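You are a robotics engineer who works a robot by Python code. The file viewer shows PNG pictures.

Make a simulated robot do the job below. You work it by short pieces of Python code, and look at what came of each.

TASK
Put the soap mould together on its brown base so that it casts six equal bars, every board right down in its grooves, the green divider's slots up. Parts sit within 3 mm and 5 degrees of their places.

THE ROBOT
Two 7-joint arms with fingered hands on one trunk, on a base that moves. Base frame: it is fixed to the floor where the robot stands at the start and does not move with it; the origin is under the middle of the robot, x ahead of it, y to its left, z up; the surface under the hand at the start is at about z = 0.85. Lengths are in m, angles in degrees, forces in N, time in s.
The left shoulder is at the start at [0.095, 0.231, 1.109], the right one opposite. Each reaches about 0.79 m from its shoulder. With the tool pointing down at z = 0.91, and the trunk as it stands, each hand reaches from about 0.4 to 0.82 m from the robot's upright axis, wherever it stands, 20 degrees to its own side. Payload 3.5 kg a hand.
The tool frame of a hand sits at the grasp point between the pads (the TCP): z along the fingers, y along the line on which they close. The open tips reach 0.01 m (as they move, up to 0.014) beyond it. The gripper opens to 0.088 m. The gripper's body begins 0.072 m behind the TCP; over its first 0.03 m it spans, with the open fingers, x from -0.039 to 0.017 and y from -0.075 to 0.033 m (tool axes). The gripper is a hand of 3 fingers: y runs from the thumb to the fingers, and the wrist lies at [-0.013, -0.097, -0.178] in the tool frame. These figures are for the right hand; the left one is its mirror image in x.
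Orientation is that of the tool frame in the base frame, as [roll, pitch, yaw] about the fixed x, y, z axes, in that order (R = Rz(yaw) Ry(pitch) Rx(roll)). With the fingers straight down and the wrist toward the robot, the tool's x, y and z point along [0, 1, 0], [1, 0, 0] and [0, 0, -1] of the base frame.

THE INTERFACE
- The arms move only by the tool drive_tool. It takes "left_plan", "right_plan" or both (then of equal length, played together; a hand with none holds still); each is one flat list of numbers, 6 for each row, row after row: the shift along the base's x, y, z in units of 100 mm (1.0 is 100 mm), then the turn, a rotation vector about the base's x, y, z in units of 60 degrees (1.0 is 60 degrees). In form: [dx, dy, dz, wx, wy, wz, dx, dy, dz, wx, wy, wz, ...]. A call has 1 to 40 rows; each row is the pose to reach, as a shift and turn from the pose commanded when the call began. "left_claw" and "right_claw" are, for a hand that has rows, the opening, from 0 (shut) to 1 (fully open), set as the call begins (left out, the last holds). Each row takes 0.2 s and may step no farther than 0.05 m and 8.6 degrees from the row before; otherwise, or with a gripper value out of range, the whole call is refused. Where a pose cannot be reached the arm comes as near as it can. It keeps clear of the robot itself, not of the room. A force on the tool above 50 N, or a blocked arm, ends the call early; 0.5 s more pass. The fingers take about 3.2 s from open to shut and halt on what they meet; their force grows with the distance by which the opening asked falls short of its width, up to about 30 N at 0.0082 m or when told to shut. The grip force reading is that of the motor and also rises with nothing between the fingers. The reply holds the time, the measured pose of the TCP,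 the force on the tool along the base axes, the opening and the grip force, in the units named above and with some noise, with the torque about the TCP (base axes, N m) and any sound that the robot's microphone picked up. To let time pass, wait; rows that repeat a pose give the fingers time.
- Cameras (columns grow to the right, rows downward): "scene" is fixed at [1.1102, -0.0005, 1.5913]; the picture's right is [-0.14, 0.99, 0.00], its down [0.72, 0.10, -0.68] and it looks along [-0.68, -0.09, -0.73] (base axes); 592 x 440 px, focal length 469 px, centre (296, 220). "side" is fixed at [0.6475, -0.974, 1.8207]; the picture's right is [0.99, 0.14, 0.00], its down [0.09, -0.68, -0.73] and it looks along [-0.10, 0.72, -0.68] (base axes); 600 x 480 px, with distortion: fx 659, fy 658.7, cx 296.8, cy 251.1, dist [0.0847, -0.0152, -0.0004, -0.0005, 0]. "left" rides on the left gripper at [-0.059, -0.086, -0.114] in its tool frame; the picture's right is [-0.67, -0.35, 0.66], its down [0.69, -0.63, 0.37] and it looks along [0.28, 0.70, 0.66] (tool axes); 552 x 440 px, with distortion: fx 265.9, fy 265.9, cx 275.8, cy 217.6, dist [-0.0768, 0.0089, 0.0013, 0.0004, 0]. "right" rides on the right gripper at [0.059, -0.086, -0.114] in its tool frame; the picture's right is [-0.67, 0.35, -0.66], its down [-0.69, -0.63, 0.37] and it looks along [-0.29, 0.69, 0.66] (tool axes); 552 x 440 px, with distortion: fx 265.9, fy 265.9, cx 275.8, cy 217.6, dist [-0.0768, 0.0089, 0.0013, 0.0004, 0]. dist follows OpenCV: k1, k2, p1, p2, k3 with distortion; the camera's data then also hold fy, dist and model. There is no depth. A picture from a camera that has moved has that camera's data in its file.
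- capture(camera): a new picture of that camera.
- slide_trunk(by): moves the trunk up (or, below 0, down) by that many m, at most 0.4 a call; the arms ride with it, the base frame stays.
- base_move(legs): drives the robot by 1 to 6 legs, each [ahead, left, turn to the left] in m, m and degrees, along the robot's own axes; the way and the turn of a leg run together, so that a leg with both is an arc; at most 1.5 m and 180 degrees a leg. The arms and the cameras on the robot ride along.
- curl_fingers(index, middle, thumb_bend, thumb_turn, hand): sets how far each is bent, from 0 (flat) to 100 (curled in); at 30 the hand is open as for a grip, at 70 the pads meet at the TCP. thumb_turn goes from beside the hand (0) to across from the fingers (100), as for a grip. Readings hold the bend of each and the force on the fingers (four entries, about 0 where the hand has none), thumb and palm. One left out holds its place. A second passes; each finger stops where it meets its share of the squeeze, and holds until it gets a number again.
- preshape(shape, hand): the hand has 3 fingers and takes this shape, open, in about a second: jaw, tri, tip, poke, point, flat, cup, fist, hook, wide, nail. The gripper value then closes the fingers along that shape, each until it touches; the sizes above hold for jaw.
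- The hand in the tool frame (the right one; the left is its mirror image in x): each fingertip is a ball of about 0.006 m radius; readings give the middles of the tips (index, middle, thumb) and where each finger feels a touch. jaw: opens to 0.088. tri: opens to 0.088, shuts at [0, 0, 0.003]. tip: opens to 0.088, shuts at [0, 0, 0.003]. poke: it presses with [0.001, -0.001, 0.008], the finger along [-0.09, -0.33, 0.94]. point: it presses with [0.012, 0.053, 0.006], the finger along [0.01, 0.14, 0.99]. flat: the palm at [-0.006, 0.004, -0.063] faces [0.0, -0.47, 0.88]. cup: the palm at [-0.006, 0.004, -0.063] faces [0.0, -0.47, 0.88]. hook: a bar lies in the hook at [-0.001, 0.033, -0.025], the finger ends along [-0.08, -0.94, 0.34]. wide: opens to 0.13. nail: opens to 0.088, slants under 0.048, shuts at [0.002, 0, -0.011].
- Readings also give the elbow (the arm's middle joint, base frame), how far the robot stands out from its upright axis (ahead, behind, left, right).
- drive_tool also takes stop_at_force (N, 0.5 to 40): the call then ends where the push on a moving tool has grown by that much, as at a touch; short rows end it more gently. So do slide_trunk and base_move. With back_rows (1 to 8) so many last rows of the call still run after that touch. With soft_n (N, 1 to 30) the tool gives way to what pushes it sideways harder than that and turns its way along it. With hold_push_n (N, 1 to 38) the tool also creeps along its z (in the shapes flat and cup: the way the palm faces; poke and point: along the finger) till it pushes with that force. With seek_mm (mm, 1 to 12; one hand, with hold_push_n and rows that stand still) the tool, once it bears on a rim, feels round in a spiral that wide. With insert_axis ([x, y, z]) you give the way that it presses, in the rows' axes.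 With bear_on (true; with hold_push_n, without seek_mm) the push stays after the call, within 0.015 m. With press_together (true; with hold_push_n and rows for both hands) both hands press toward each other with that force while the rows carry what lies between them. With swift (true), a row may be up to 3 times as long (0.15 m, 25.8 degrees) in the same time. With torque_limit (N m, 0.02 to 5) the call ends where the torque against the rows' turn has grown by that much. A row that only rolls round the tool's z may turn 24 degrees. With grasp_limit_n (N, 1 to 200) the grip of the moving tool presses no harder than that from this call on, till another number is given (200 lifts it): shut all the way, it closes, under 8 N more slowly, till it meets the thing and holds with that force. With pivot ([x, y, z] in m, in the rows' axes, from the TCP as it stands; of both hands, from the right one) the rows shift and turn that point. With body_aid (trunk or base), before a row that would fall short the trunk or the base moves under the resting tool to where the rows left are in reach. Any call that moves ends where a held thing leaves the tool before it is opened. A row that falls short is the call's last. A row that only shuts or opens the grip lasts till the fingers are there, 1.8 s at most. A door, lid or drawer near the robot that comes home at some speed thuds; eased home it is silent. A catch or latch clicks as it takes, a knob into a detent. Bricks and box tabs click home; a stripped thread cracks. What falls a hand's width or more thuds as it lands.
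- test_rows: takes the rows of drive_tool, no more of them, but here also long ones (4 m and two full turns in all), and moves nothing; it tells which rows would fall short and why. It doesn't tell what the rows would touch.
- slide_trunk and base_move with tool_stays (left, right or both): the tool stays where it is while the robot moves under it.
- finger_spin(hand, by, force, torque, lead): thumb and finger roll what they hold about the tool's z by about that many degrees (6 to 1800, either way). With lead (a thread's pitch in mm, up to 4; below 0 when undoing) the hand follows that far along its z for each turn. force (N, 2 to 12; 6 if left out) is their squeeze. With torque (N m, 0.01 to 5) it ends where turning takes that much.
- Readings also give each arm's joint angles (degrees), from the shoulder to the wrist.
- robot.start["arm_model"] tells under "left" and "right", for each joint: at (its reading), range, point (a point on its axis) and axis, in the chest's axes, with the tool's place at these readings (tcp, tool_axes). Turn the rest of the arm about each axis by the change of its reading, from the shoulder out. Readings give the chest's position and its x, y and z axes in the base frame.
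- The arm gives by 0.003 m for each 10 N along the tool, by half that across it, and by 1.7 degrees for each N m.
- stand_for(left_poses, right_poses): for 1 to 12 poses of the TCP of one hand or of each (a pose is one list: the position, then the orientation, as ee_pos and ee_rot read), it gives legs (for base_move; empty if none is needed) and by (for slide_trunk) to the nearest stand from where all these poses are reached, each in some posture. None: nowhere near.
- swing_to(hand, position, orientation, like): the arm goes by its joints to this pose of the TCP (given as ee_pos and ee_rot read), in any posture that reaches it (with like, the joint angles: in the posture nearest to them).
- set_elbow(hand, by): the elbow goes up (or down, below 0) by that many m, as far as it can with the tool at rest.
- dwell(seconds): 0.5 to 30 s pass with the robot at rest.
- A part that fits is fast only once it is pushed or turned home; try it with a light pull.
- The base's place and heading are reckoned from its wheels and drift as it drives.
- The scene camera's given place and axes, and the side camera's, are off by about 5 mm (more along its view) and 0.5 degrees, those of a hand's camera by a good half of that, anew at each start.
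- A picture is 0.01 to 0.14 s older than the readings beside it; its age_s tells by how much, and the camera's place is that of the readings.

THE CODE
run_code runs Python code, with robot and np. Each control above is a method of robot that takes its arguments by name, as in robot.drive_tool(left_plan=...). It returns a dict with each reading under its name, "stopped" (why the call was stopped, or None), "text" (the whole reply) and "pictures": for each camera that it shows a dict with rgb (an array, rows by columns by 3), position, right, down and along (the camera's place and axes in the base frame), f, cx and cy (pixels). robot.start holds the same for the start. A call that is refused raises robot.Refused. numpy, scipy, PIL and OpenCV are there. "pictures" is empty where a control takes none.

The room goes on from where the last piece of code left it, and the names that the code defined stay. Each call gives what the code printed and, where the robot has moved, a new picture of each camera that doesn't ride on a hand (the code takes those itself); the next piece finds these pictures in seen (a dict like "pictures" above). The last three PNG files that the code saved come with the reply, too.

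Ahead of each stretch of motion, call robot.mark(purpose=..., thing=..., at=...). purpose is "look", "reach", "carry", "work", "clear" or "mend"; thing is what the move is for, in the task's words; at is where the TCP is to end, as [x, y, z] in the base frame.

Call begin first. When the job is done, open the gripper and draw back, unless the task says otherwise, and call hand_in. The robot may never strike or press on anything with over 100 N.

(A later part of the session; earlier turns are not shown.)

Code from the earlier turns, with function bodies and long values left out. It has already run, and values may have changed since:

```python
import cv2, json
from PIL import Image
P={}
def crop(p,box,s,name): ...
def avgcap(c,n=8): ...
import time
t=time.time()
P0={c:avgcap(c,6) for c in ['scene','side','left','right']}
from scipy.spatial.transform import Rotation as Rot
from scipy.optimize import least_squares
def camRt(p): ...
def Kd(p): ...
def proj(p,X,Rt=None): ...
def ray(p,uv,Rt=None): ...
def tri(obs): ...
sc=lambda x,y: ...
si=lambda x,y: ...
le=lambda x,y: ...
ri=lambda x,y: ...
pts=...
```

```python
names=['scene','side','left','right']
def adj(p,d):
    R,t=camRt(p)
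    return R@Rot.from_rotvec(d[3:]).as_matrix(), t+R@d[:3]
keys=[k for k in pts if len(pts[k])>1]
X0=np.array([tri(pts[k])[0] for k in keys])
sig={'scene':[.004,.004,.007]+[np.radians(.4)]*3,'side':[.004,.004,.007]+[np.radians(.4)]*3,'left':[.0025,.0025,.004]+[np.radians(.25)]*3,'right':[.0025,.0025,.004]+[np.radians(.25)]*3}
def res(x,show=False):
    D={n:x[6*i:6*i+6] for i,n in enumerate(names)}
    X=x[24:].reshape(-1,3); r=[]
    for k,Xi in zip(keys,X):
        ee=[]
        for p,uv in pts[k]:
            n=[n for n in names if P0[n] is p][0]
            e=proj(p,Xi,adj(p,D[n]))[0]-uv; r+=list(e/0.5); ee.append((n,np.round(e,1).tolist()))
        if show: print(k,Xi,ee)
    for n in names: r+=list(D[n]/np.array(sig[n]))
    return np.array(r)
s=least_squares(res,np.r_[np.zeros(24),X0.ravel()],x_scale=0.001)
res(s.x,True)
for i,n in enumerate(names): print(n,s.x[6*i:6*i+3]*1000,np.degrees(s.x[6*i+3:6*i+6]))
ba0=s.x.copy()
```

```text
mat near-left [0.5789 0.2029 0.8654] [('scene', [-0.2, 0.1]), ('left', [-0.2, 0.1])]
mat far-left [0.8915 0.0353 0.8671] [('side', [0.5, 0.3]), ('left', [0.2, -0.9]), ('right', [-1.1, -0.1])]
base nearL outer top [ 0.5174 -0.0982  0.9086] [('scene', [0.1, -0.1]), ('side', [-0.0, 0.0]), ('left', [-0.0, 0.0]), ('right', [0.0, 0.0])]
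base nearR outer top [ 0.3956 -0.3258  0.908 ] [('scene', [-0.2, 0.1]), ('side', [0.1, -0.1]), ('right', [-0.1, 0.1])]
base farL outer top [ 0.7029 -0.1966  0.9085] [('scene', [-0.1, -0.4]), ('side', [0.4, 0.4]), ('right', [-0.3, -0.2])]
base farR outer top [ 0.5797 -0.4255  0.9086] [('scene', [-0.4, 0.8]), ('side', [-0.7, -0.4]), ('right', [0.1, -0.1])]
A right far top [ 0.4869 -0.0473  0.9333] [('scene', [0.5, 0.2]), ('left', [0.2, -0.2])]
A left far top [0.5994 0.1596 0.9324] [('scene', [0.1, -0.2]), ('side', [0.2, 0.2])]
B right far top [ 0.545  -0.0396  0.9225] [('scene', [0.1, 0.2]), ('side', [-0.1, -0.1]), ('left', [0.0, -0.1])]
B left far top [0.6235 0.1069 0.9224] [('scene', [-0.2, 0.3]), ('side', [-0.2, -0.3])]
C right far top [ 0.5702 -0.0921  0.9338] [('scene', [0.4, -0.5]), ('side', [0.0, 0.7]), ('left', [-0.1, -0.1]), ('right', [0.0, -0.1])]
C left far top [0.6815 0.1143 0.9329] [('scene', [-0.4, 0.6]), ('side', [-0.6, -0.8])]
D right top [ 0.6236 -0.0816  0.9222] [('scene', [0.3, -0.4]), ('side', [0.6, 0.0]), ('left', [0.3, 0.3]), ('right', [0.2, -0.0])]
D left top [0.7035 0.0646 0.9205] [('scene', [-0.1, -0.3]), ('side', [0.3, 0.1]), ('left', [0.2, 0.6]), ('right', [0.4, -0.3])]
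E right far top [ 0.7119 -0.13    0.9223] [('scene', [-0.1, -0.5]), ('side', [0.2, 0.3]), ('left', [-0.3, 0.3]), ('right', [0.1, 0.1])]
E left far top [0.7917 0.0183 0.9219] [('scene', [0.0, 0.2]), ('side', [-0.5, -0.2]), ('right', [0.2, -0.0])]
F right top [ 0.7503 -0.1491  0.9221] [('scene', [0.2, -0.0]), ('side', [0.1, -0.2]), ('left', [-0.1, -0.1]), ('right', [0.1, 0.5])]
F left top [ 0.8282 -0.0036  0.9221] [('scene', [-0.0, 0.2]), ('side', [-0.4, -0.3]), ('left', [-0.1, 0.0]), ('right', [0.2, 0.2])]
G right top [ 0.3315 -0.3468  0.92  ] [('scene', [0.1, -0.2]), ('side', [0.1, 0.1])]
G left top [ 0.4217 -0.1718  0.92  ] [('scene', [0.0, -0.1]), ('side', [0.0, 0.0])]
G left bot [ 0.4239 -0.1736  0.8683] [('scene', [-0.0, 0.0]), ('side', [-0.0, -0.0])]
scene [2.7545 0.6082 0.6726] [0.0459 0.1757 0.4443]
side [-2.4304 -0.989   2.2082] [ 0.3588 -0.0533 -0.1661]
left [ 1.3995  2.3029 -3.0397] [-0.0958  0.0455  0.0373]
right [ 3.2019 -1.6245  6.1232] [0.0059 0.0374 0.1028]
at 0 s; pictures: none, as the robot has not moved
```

```python
lib=r'''
import numpy as np, cv2, time
from PIL import Image
from scipy.spatial.transform import Rotation as Rot
from scipy.optimize import least_squares
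from scipy.ndimage import map_coordinates
# part frame: x across the board (v), y along it (u), z up; origin at middle of the TOP face (boards); base: middle of floor top
def prism_z(poly,z0,z1):
    E=[];n=len(poly)
    for i in range(n):
        a,b=poly[i],poly[(i+1)%n]
        E+=[[(*a,z1),(*b,z1)],[(*a,z0),(*b,z0)],[(*a,z0),(*a,z1)]]
    return E
def prism_x(poly,x0,x1):
    return [[(p[2],p[0],p[1]) for p in e] for e in prism_z(poly,x0,x1)]
def geom(kind,q):
    if kind in('long','end'):
        if kind=='long':
            L,H=q['LL'],q['LH']; g=[(-q['gw_c'],q['gw_w']),(-q['gn_c'],q['gn_w']),(q['gn_c'],q['gn_w']),(q['gw_c'],q['gw_w'])]
        else: L,H=q['EL'],q['EH']; g=[(0,q['gn_w'])]
        t=q['T']/2;d=q['gd']
        poly=[(t,-L/2),(-t,-L/2)];B=[[(-t+d,-L/2,-H),(t,L/2,0)]];y=-L/2
        for c,w in g:
            poly+=[(-t,c-w/2),(-t+d,c-w/2),(-t+d,c+w/2),(-t,c+w/2)]
            B.append([(-t,y,-H),(t,c-w/2,0)]);y=c+w/2
        B.append([(-t,y,-H),(t,L/2,0)])
        poly+=[(-t,L/2),(t,L/2)]
        return np.array(prism_z(poly,-H,0)),np.array(B)
    if kind=='white':
        L,H,t,w=q['WL'],q['WH'],q['t']/2,q['sw']/2; s=q['ws']
        poly=[(-L/2,0),(-L/2,-H),(-w,-H),(-w,-H+s),(w,-H+s),(w,-H),(L/2,-H),(L/2,0)]
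        B=[[(-t,-L/2,-H+s),(t,L/2,0)],[(-t,-L/2,-H),(t,-w,0)],[(-t,w,-H),(t,L/2,0)]]
        return np.array(prism_x(poly,-t,t)),np.array(B)
    if kind=='green':
        L,H,t,w,c=q['GL'],q['GH'],q['tg']/2,q['sw']/2,q['gn_c']; s=q['gs']
        poly=[(-L/2,-H),(-L/2,0),(-c-w,0),(-c-w,-s),(-c+w,-s),(-c+w,0),(c-w,0),(c-w,-s),(c+w,-s),(c+w,0),(L/2,0),(L/2,-H)]
        B=[[(-t,-L/2,-H),(t,L/2,-s)],[(-t,-L/2,-H),(t,-c-w,0)],[(-t,-c+w,-H),(t,c-w,0)],[(-t,c+w,-H),(t,L/2,0)]]
        return np.array(prism_x(poly,-t,t)),np.array(B)
    if kind=='base':
        W,L,ri,fi,gl,rh,bh,gd=q['BW']/2,q['BL']/2,q['Bri'],q['Bfi'],q['Bgl']/2,q['Brh'],q['Bh'],q['Bgd']
        B=[[(-W,-L,-bh),(W,L,-gd)],[(-fi,-L,-bh),(fi,L,0)],[(-W,gl,-bh),(W,L,0)],[(-W,-L,-bh),(W,-gl,0)],[(ri,-L,-bh),(W,L,rh)],[(-W,-L,-bh),(-ri,L,rh)]]
        E=[]
        for s in(1,-1):
            E+=[[(s*W,-L,rh),(s*W,L,rh)],[(s*ri,-L,rh),(s*ri,L,rh)],[(s*W,-L,-bh),(s*W,L,-bh)],[(s*fi,-gl,0),(s*fi,gl,0)],[(s*fi,-gl,-gd),(s*fi,gl,-gd)],[(s*ri,-gl,-gd),(s*ri,gl,-gd)]]
            E+=[[(-ri,s*L,0),(ri,s*L,0)],[(-W,s*L,-bh),(W,s*L,-bh)]]
            for k in(1,-1):
                E+=[[(s*W,k*L,rh),(s*ri,k*L,rh)],[(s*W,k*L,rh),(s*W,k*L,-bh)],[(s*ri,k*L,rh),(s*ri,k*L,0)],[(s*fi,k*gl,0),(s*ri,k*gl,0)],[(s*fi,k*gl,-gd),(s*ri,k*gl,-gd)],[(s*ri,k*gl,0),(s*ri,k*L,0)]]
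        return np.array(E),np.array(B)
    if kind=='mat':
        W,L=q['MW']/2,q['ML']/2
        poly=[(W,L),(W,-L),(-W,-L),(-W,L)]
        return np.array([[(*poly[i],0),(*poly[(i+1)%4],0)] for i in range(4)]),np.array([[(-W,-L,-.004),(W,L,-.001)]])
KIND={'A':'long','C':'long','B':'end','E':'end','D':'white','F':'white','G':'green','base':'base','mat':'mat'}
def kind(n): return KIND[n.split('_')[0]]
def poseRt(q,n):
    v=[q[n+'.'+k] for k in('x','y','z','rx','ry','rz')]
    return Rot.from_euler('xyz',v[3:]).as_matrix(),np.array(v[:3])
def setpose(q,n,t,R):
    e=Rot.from_matrix(R).as_euler('xyz') if np.ndim(R)==2 else R
    for k,v in zip(('x','y','z','rx','ry','rz'),list(t)+list(e)): q[n+'.'+k]=float(v)
def pk(n,ks=('x','y','z','rx','ry','rz')): return [n+'.'+k for k in ks]
def camRt(p):
    R=np.array([p['right'],p['down'],p['along']],float).T
    U,_,Vt=np.linalg.svd(R); return U@Vt,np.array(p['position'],float)
def Kd(p):
    K=np.array([[p['f'],0,p['cx']],[0,p.get('fy',p['f']),p['cy']],[0,0,1.]])
    return K,np.array(p.get('dist',np.zeros(5)),float)
def proj(p,X,Rt=None):
    R,t=Rt if Rt is not None else camRt(p)
    Xc=(np.atleast_2d(X)-t)@R
    z=np.maximum(Xc[:,2],1e-3)
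    x=Xc[:,0]/z; y=Xc[:,1]/z
    K,d=Kd(p); r2=np.minimum(x*x+y*y,4)
    f=1+d[0]*r2+d[1]*r2**2+d[4]*r2**3
    xd=x*f+2*d[2]*x*y+d[3]*(r2+2*x*x); yd=y*f+d[2]*(r2+2*y*y)+2*d[3]*x*y
    return np.c_[K[0,0]*xd+K[0,2],K[1,1]*yd+K[1,2]]
def viewRt(q,v):
    if 'Rt0' not in v: v['Rt0']=camRt(v)
    R,t=v['Rt0']
    d=np.array([q.get(k,0.) for k in pk('cam'+v['cam'])])
    R,t=R@Rot.from_rotvec(d[3:]).as_matrix(),t+R@d[:3]
    if 'v'+v['id']+'.x' in q:
        d=np.array([q[k] for k in pk('v'+v['id'])])
        R,t=R@Rot.from_rotvec(d[3:]).as_matrix(),t+R@d[:3]
    return R,t
def segdist(X,c,a,b):
    # min distance between the segments X->c and points on a-b
    out=np.full(len(X),9.);D=c-X;n2=(D*D).sum(1)
    for s in np.linspace(0,1,12):
        p=a+(b-a)*s; k=np.clip(((p-X)*D).sum(1)/n2,0,1)
        out=np.minimum(out,np.linalg.norm(X+k[:,None]*D-p,axis=1))
    return out
def visible(q,v,X):
    R,c=viewRt(q,v); ok=np.ones(len(X),bool)
    for n in v['parts']:
        Rp,tp=poseRt(q,n); _,B=geom(kind(n),q)
        o=(X-tp)@Rp; d=(c-X)@Rp; d[np.abs(d)<1e-9]=1e-9
        for lo,hi in B:
            t0=(lo+5e-5-o)/d;t1=(hi-5e-5-o)/d
            tn=np.minimum(t0,t1).max(1);tf=np.maximum(t0,t1).min(1)
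            ok&=~((tn<tf)&(tf>0)&(tn<1))
    for a,b,r in v.get('caps',[]): ok&=segdist(X,c,np.array(a),np.array(b))>r
    uv=proj(v,X,(R,c));h,w=v['rgb'].shape[:2]
    ins=(uv[:,0]>4)&(uv[:,0]<w-4)&(uv[:,1]>4)&(uv[:,1]<h-4)&(((X-c)@R)[:,2]>0.02)
    ok&=ins
    if v.get('mask') is not None:
        ii=np.where(ins)[0]; ok[ii]&=~v['mask'][uv[ii,1].astype(int),uv[ii,0].astype(int)]
    return ok
def wedges(q,n):
    R,t=poseRt(q,n);E,_=geom(kind(n),q); return E@R.T+t
def samples(q,v,n,step=3.,margin=1.5):
    Rt=viewRt(q,v);E=wedges(q,n);I=[];S=[]
    for i,(a,b) in enumerate(E):
        ss=np.linspace(0,1,21);uv=proj(v,a+(b-a)*ss[:,None],Rt)
        cl=np.r_[0,np.cumsum(np.minimum(np.linalg.norm(np.diff(uv,axis=0),axis=1),150))]
        if cl[-1]<2*margin+.3: continue
        m=max(1,int((cl[-1]-2*margin)/step)+1)
        d=(np.arange(m)-(m-1)/2)*step+cl[-1]/2
        S+=list(np.interp(d,cl,ss));I+=[i]*m
    I=np.array(I,int);S=np.array(S)
    if not len(I): return I,S,np.zeros((0,2)),np.zeros((0,2))
    X=E[I,0]+(E[I,1]-E[I,0])*S[:,None]
    ok=visible(q,v,X);I,S,X=I[ok],S[ok],X[ok]
    if not len(I): return I,S,np.zeros((0,2)),np.zeros((0,2))
    uv=proj(v,X,Rt);tg=proj(v,X+(E[I,1]-E[I,0])*1e-3,Rt)-uv;tg/=np.linalg.norm(tg,axis=1,keepdims=True)
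    return I,S,uv,tg
def prep(v):
    if 'spl' not in v:
        from scipy.ndimage import spline_filter
        im=255*(np.clip(v['rgb'],0,255)/255.)**v.get('gam',1.0)
        v['spl']=[spline_filter(im[...,c].astype(float),3) for c in range(3)]
    return v['spl']
def measure(q,v,n,rng=2.,thr=7,sep=1.6):
    I,S,uv,tg=samples(q,v,n,step=6. if n=='mat' else 3.)
    if not len(I): return None
    nr=np.c_[-tg[:,1],tg[:,0]]
    # distance to the nearest other parallel visible model edge
    near=np.full(len(I),99.)
    for m in v['parts']:
        if m=='mat' and n!='mat': continue
        I2,S2,uv2,tg2=v['_dense'][m]
        if not len(I2): continue
        D=uv2[None]-uv[:,None];dn=np.abs((D*nr[:,None]).sum(2));dt=np.abs((D*tg[:,None]).sum(2))
        ok=(dt<1.1)&(np.abs(tg@tg2.T)>0.85)
        if m==n: ok&=I[:,None]!=I2[None]
        near=np.minimum(near,np.where(ok,dn,99).min(1))
    d=np.arange(-rng-1,rng+1.01,.25);a=np.array([-1.,0,1.])
    P=uv[:,None,None]+nr[:,None,None]*d[None,:,None,None]+tg[:,None,None]*a[None,None,:,None]
    pr=np.stack([map_coordinates(s,[P[...,1]-.5,P[...,0]-.5],order=3,prefilter=False,mode='nearest').mean(2) for s in prep(v)],-1)
    g=np.linalg.norm(pr[:,4:]-pr[:,:-4],axis=-1)/np.sqrt(3);dd=d[2:-2]
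    lm=(g[:,1:-1]>=g[:,:-2])&(g[:,1:-1]>g[:,2:])
    lim=np.minimum(rng,np.maximum(near*.5,.6))
    sc=np.where(lm&(np.abs(dd[1:-1])[None]<=lim[:,None]),g[:,1:-1]*np.exp(-.5*(dd[1:-1]/rng)**2),0)
    j=sc.argmax(1)+1;ar=np.arange(len(I));g0,g1,g2=g[ar,j-1],g[ar,j],g[ar,j+1]
    off=dd[j]+.25*.5*(g0-g2)/np.minimum(g0-2*g1+g2,-1e-6)
    ok=(sc.max(1)>0)&(g1>thr)&(near>sep)
    w=np.clip(g1/25,0,1)*np.clip(near/3.5,0,1)
    return dict(n=n,I=I[ok],S=S[ok],uv=(uv+nr*off[:,None])[ok],nr=nr[ok],w=w[ok],tot=len(I))
def mres(q,v,m,Rt=None,E=None):
    if E is None: E=wedges(q,m['n'])
    X=E[m['I'],0]+(E[m['I'],1]-E[m['I'],0])*m['S'][:,None]
    return ((proj(v,X,Rt if Rt is not None else viewRt(q,v))-m['uv'])*m['nr']).sum(1)
def fit(q,views,free,prior={},rngs=(2.5,1.5,1.2),only=None,extra=None,verbose=True,sig=.5):
    q=dict(q)
    for rng in rngs:
        M=[]
        for v in views:
            v['_dense']={m:samples(q,v,m,step=2.,margin=.3) for m in v['parts']}
            ms=[measure(q,v,n,rng) for n in v['parts'] if (only is None or n in only) and n not in v.get('skip',())]
            M.append([m for m in ms if m is not None and len(m['I'])]); v['_M']=M[-1]
        def f(x):
            qq=dict(q);qq.update(zip(free,x));r=[];Ec={}
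            for v,ms in zip(views,M):
                Rt=viewRt(qq,v)
                for m in ms:
                    if m['n'] not in Ec: Ec[m['n']]=wedges(qq,m['n'])
                    r.append(mres(qq,v,m,Rt,Ec[m['n']]))
            pr=[(qq[k]-mu)/s for k,(mu,s) in prior.items() if k in free]
            if extra: pr=list(pr)+list(extra(qq))
            return np.concatenate(r),np.array(pr)
        W=np.concatenate([m['w']*v.get('w',1.) for v,ms in zip(views,M) for m in ms])/sig
        x=np.array([q[k] for k in free]);r,pr=f(x)
        J=np.zeros((len(r),len(x)));Jp=np.zeros((len(pr),len(x)))
        for i in range(len(x)):
            y=x.copy();y[i]+=1e-6;r2,p2=f(y);J[:,i]=(r2-r)/1e-6;Jp[:,i]=(p2-pr)/1e-6
        dx=np.zeros(len(x))
        for it in range(12):
            e=r+J@dx;c=max(.3,rng*.6**it);ww=W**2/(1+(e/c)**2)
            Hs=J.T@(J*ww[:,None])+Jp.T@Jp+np.eye(len(x))*1e3
            dx=-np.linalg.solve(Hs,J.T@(ww*r)+Jp.T@pr)
        q.update(zip(free,x+dx));e=r+J@dx
        if verbose: print('rng',rng,'n',len(r),'med|e| %.3f -> %.3f'%(np.median(np.abs(r)),np.median(np.abs(e))))
    fit.sd=dict(zip(free,np.sqrt(np.diag(np.linalg.inv(Hs)))))
    return q
def overlay(q,v,box=None,s=3,name=None,parts=None,meas=False,gam=1.):
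    h,w=v['rgb'].shape[:2];x0,y0,x1,y1=[int(b) for b in box] if box is not None else (0,0,w,h)
    x0=max(x0,0);y0=max(y0,0)
    o=cv2.resize(255*(v['rgb'][y0:y1,x0:x1].astype(np.float32)/255)**gam,None,fx=s,fy=s,interpolation=cv2.INTER_CUBIC)
    o=np.ascontiguousarray(np.clip(o,0,255).astype(np.uint8))
    for n in (v['parts'] if parts is None else parts):
        _,_,uv,_=samples(q,v,n,step=4./s,margin=0)
        for p in (uv-[x0,y0])*s-.5:
            xi,yi=int(round(p[0])),int(round(p[1]))
            if 0<=xi<o.shape[1]-1 and 0<=yi<o.shape[0]-1: cv2.circle(o,(int(p[0]*16),int(p[1]*16)),10,(0,255,255),-1,cv2.LINE_AA,4)
    if meas:
        for m in v.get('_M',[]):
            for p in (m['uv']-[x0,y0])*s-.5: cv2.circle(o,(int(p[0]*16),int(p[1]*16)),20,(255,0,0),-1,cv2.LINE_AA,4)
    if name: Image.fromarray(o).save(name)
    return o
def showpose(q,n):
    print(n,'xyz %.4f %.4f %.4f'%tuple(q[k] for k in pk(n)[:3]),'rpy %.2f %.2f %.2f'%tuple(np.degrees(q[k]) for k in pk(n)[3:]),
      ' sd',np.round([fit.sd.get(k,0)*(1000 if i<3 else 57.3) for i,k in enumerate(pk(n))],2))
'''
open('lib.py','w').write(lib); exec(lib)
q=dict(LL=.236,LH=.066,EL=.167,EH=.055,T=.012,gd=.005,gw_c=.100,gw_w=.014,gn_c=.0325,gn_w=.0065,WL=.166,WH=.055,t=.005,tg=.005,sw=.0065,ws=.027,GL=.197,GH=.053,gs=.027,
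 BW=.21,BL=.26,Bri=.093,Bfi=.079,Bgl=.238,Brh=.012,Bh=.03,Bgd=.011,MW=.35,ML=.64)
for i,n in enumerate(names): q.update(zip(pk('cam'+n),ba0[6*i:6*i+6]))
Xb=dict(zip(keys,ba0[24:].reshape(-1,3)))
yaw=np.radians(-28.2); vv=np.array([np.cos(yaw),np.sin(yaw),0]); uu=np.array([-np.sin(yaw),np.cos(yaw),0])
for n in 'ABCE': setpose(q,n,(Xb[n+' right far top']+Xb[n+' left far top'])/2-vv*.006,[0,0,yaw])
for n in 'DF': setpose(q,n,(Xb[n+' right top']+Xb[n+' left top'])/2,[0,0,yaw])
setpose(q,'G',(Xb['G right top']+Xb['G left top'])/2,[0,0,np.radians(-27.3)])
setpose(q,'base',np.mean([Xb[k] for k in keys if k.startswith('base')],0)-[0,0,.012],[0,0,yaw])
V0=[]
for n in names:
    v=P0[n];v['cam']=n;v['id']=n+'0';v['parts']=list('ABCDEFG')+['base','mat'];V0.append(v)
def onz(v,uv,z):
    t,d=ray(v,uv,viewRt(q,v));d=d[0];return t+d*(z-t[2])/d[2]
mr=onz(*sc(46,390),.866); mn=onz(*si(52,792),.866)
print(mr,mn)
c=(mr+mn+Xb['mat near-left']+Xb['mat far-left'])/4
q['MW']=(mr-mn)@vv;q['ML']=(Xb['mat near-left']-mn)@uu;print(q['MW'],q['ML'])
setpose(q,'mat',c,[0,0,yaw])
overlay(q,P0['right'],(0,20,260,440),3.5,'a.png');overlay(q,P0['side'],(110,180,500,480),3.5,'b.png');overlay(q,P0['left'],(285,30,552,290),5,'c.png');
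```

```text
[ 0.5801 -0.5364  0.866 ] [ 0.2681 -0.371   0.866 ]
0.35312505707771197 0.6525663682977441
at 0 s; pictures: a.png, b.png, c.png
```

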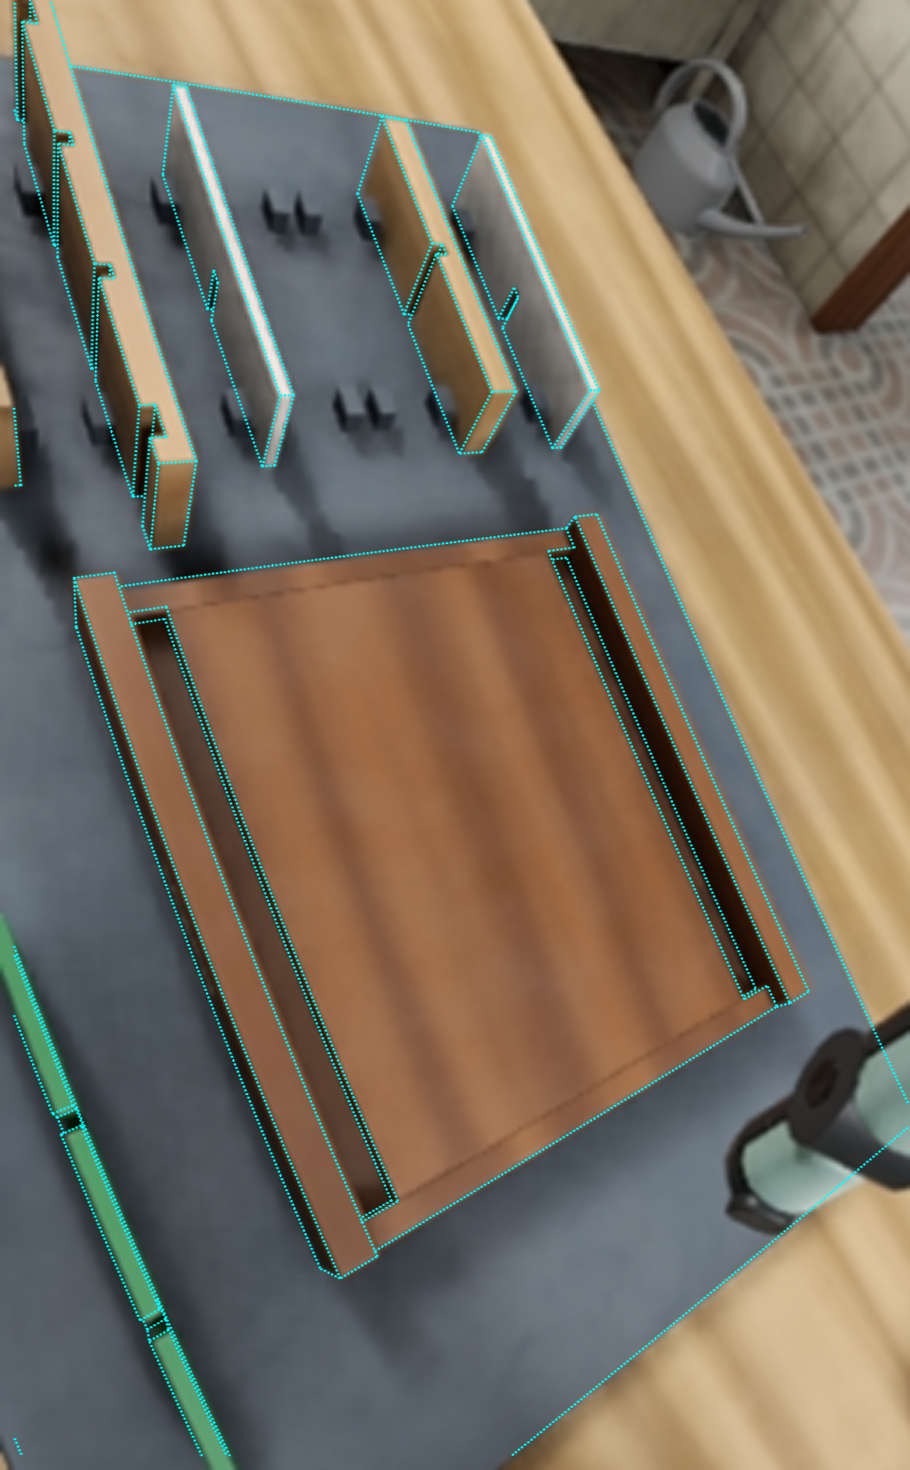

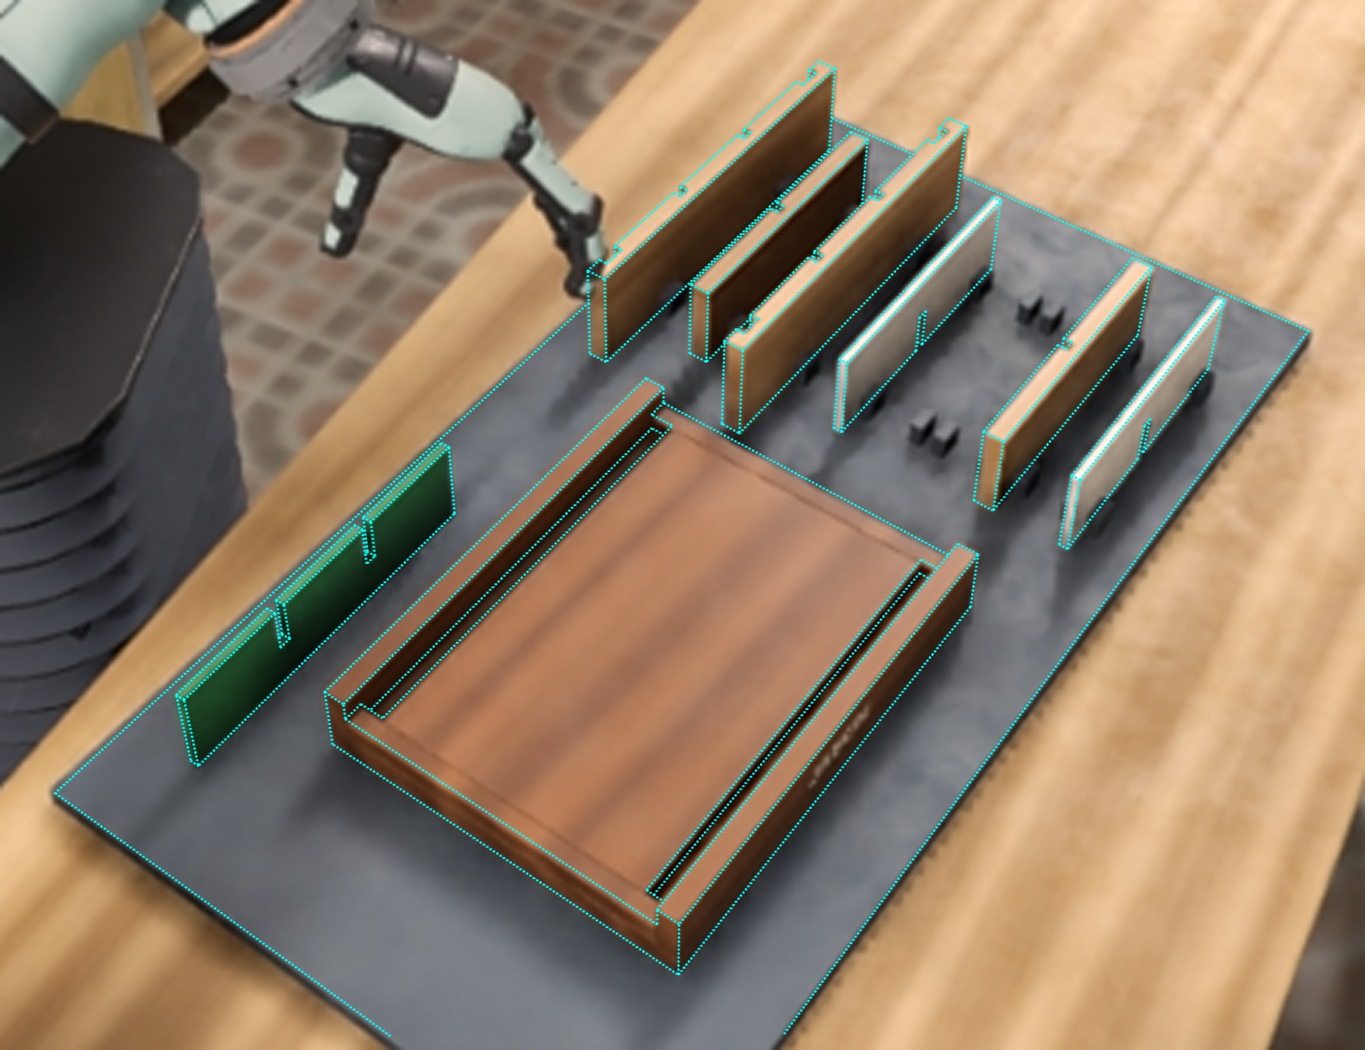

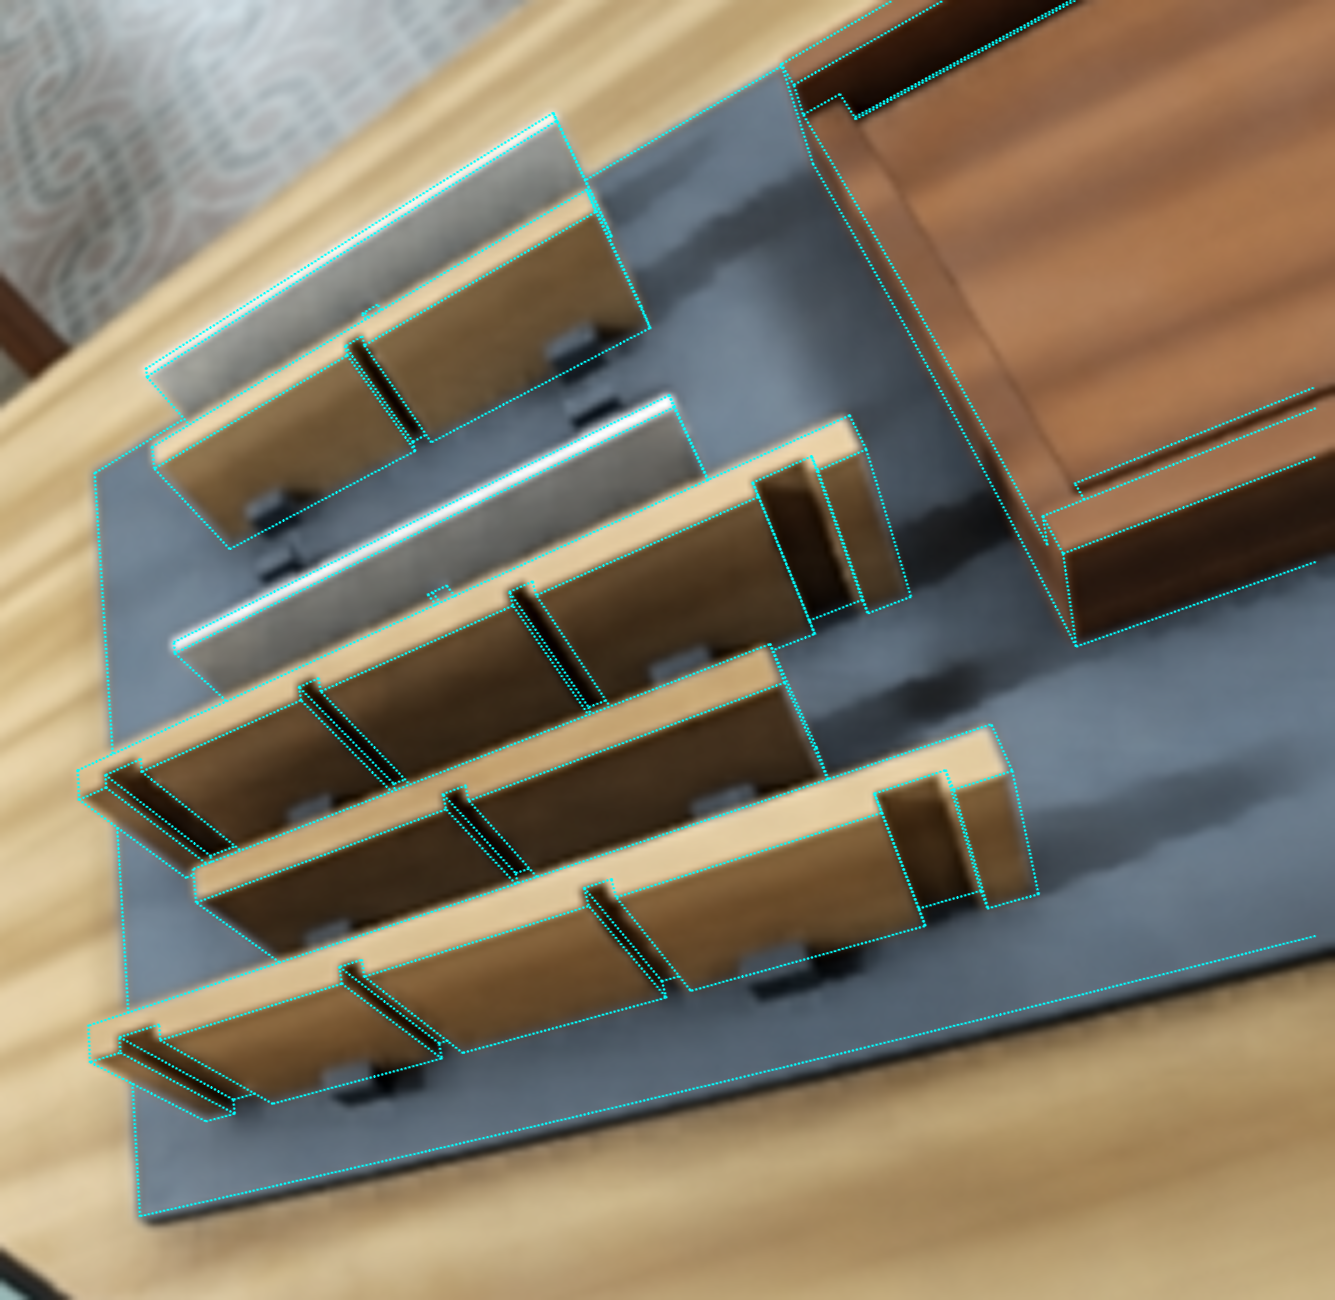

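```python
print(P0['left']['reading'])
def Rof(rpy): return Rot.from_euler('xyz',rpy,degrees=True).as_matrix()
def caps_from(r,cam):
    C=[]
    for h,sx in(('left',-1),('right',1)):
        p=np.array(r[h+'_ee_pos']);R=Rof(r[h+'_ee_rot']);T=lambda x,y,z:p+R@np.array([sx*x,y,z])
        tips=[p+R@np.array(t) for t in r[h+'_fingertips']]
        ft=np.array(r[h+'_fingertips'])
        if cam!=h:
            C+=[(T(-.013,-.097,-.178),T(-.01,-.02,-.08),.045),(T(-.013,-.097,-.178),r[h+'_elbow'],.07),(r[h+'_elbow'],np.array(r['chest position'])+np.array(r['chest axes']).T@[.053,-sx*.23,.03],.07)]
            C+=[(T(-.005,-.02,-.08),T(0,.025,-.065),.025)]
            for i in(0,1): C+=[(tips[i],T(sx*ft[i,0],.02+.6*ft[i,1],-.03),.012),(T(sx*ft[i,0],.02+.6*ft[i,1],-.03),T(sx*ft[i,0],.025,-.065),.013)]
            C+=[(tips[2],T(0,-.035,-.06),.014)]
        else:
            for i in(0,1): C+=[(tips[i],T(sx*ft[i,0],.02+.6*ft[i,1],-.03),.010)]
            C+=[(tips[2],T(0,-.04,-.04),.010)]
    return C
last=robot.start
for v in V0: v['caps']=caps_from(last,v['cam']); v['gam']=1.0
dims='LL LH EL EH T gd gw_c gw_w gn_c gn_w WL WH t tg sw ws GL GH gs BW BL Bri Bfi Bgl Brh Bh Bgd MW ML'.split()
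prior={k:(q[k],.003) for k in dims}
for n in names:
    for k,s_ in zip(pk('cam'+n),sig[n]): prior[k]=(0,s_)
free=dims+sum([pk('cam'+n) for n in names],[])+sum([pk(n,('x','y','z','rz')) for n in list('ABCDEFG')+['base','mat']],[])
t=time.time()
q1=fit(q,V0,free,prior,rngs=(2.5,2,1.5,1.2,1.2))
print(time.time()-t)
print({k:(round(q1[k]*1000,1),round(fit.sd[k]*1000,2)) for k in dims})
for n in list('ABCDEFG')+['base','mat']+['cam'+n for n in names]: showpose(q1,n)
overlay(q1,P0['right'],(0,20,260,440),3.5,'a.png');overlay(q1,P0['scene'],(50,140,450,440),3.5,'b.png');overlay(q1,P0['left'],(285,30,552,290),5,'c.png');
```

```text
{'stopped': None, 'taken': ''}
rng 2.5 n 4527 med|e| 0.469 -> 0.093
rng 2 n 4498 med|e| 0.091 -> 0.088
rng 1.5 n 4435 med|e| 0.087 -> 0.086
rng 1.2 n 4391 med|e| 0.086 -> 0.086
rng 1.2 n 4388 med|e| 0.086 -> 0.086
12.503075361251831
{'LL': (np.float64(234.9), np.float64(0.69)), 'LH': (np.float64(66.0), np.float64(0.36)), 'EL': (np.float64(166.1), np.float64(0.53)), 'EH': (np.float64(54.8), np.float64(0.49)), 'T': (np.float64(12.3), np.float64(0.07)), 'gd': (np.float64(4.9), np.float64(0.17)), 'gw_c': (np.float64(100.2), np.float64(0.37)), 'gw_w': (np.float64(12.7), np.float64(0.49)), 'gn_c': (np.float64(32.2), np.float64(0.2)), 'gn_w': (np.float64(5.1), np.float64(0.43)), 'WL': (np.float64(165.9), np.float64(0.67)), 'WH': (np.float64(54.7), np.float64(0.41)), 't': (np.float64(5.5), np.float64(0.1)), 'tg': (np.float64(4.9), np.float64(0.34)), 'sw': (np.float64(5.7), np.float64(0.52)), 'ws': (np.float64(28.0), np.float64(1.97)), 'GL': (np.float64(195.4), np.float64(1.16)), 'GH': (np.float64(53.8), np.float64(0.48)), 'gs': (np.float64(27.1), np.float64(2.89)), 'BW': (np.float64(210.3), np.float64(0.55)), 'BL': (np.float64(259.9), np.float64(0.68)), 'Bri':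 (np.float64(92.0), np.float64(0.25)), 'Bfi': (np.float64(79.0), np.float64(0.22)), 'Bgl': (np.float64(237.1), np.float64(0.76)), 'Brh': (np.float64(15.4), np.float64(0.18)), 'Bh': (np.float64(26.3), np.float64(0.31)), 'Bgd': (np.float64(11.2), np.float64(0.28)), 'MW': (np.float64(356.4), np.float64(0.93)), 'ML': (np.float64(653.9), np.float64(1.7))}
A xyz 0.5362 0.0599 0.9329 rpy 0.00 0.00 -28.43  sd [1.9  1.67 2.03 0.   0.   0.13]
B xyz 0.5782 0.0375 0.9211 rpy 0.00 0.00 -28.43  sd [1.9  1.67 2.04 0.   0.   0.14]
C xyz 0.6199 0.0146 0.9330 rpy 0.00 0.00 -28.42  sd [1.9  1.65 2.02 0.   0.   0.13]
D xyz 0.6617 -0.0081 0.9211 rpy 0.00 0.00 -28.42  sd [1.92 1.67 2.04 0.   0.   0.14]
E xyz 0.7456 -0.0532 0.9209 rpy 0.00 0.00 -28.41  sd [1.96 1.66 2.04 0.   0.   0.14]
F xyz 0.7874 -0.0760 0.9212 rpy 0.00 0.00 -28.41  sd [1.99 1.69 2.05 0.   0.   0.14]
G xyz 0.3755 -0.2588 0.9212 rpy 0.00 0.00 -27.56  sd [1.8  1.65 2.09 0.   0.   0.14]
base xyz 0.5471 -0.2603 0.8933 rpy 0.00 0.00 -28.26  sd [1.78 1.6  2.07 0.   0.   0.12]
mat xyz 0.5767 -0.1649 0.8650 rpy 0.00 0.00 -28.45  sd [1.81 1.6  2.13 0.   0.   0.12]
camscene xyz 0.0003 -0.0008 0.0016 rpy 0.07 0.42 0.31  sd [2.12 2.2  2.41 0.07 0.09 0.09]
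camside xyz 0.0004 -0.0018 0.0057 rpy 0.35 -0.24 -0.03  sd [2.45 2.12 3.08 0.07 0.1  0.09]
camleft xyz 0.0014 0.0025 -0.0046 rpy -0.34 0.07 0.15  sd [1.68 1.72 2.04 0.09 0.09 0.09]
camright xyz 0.0025 -0.0016 0.0065 rpy -0.16 -0.19 0.28  sd [1.68 1.63 1.96 0.09 0.08 0.09]
at 0 s; pictures: a.png, b.png, c.png
```

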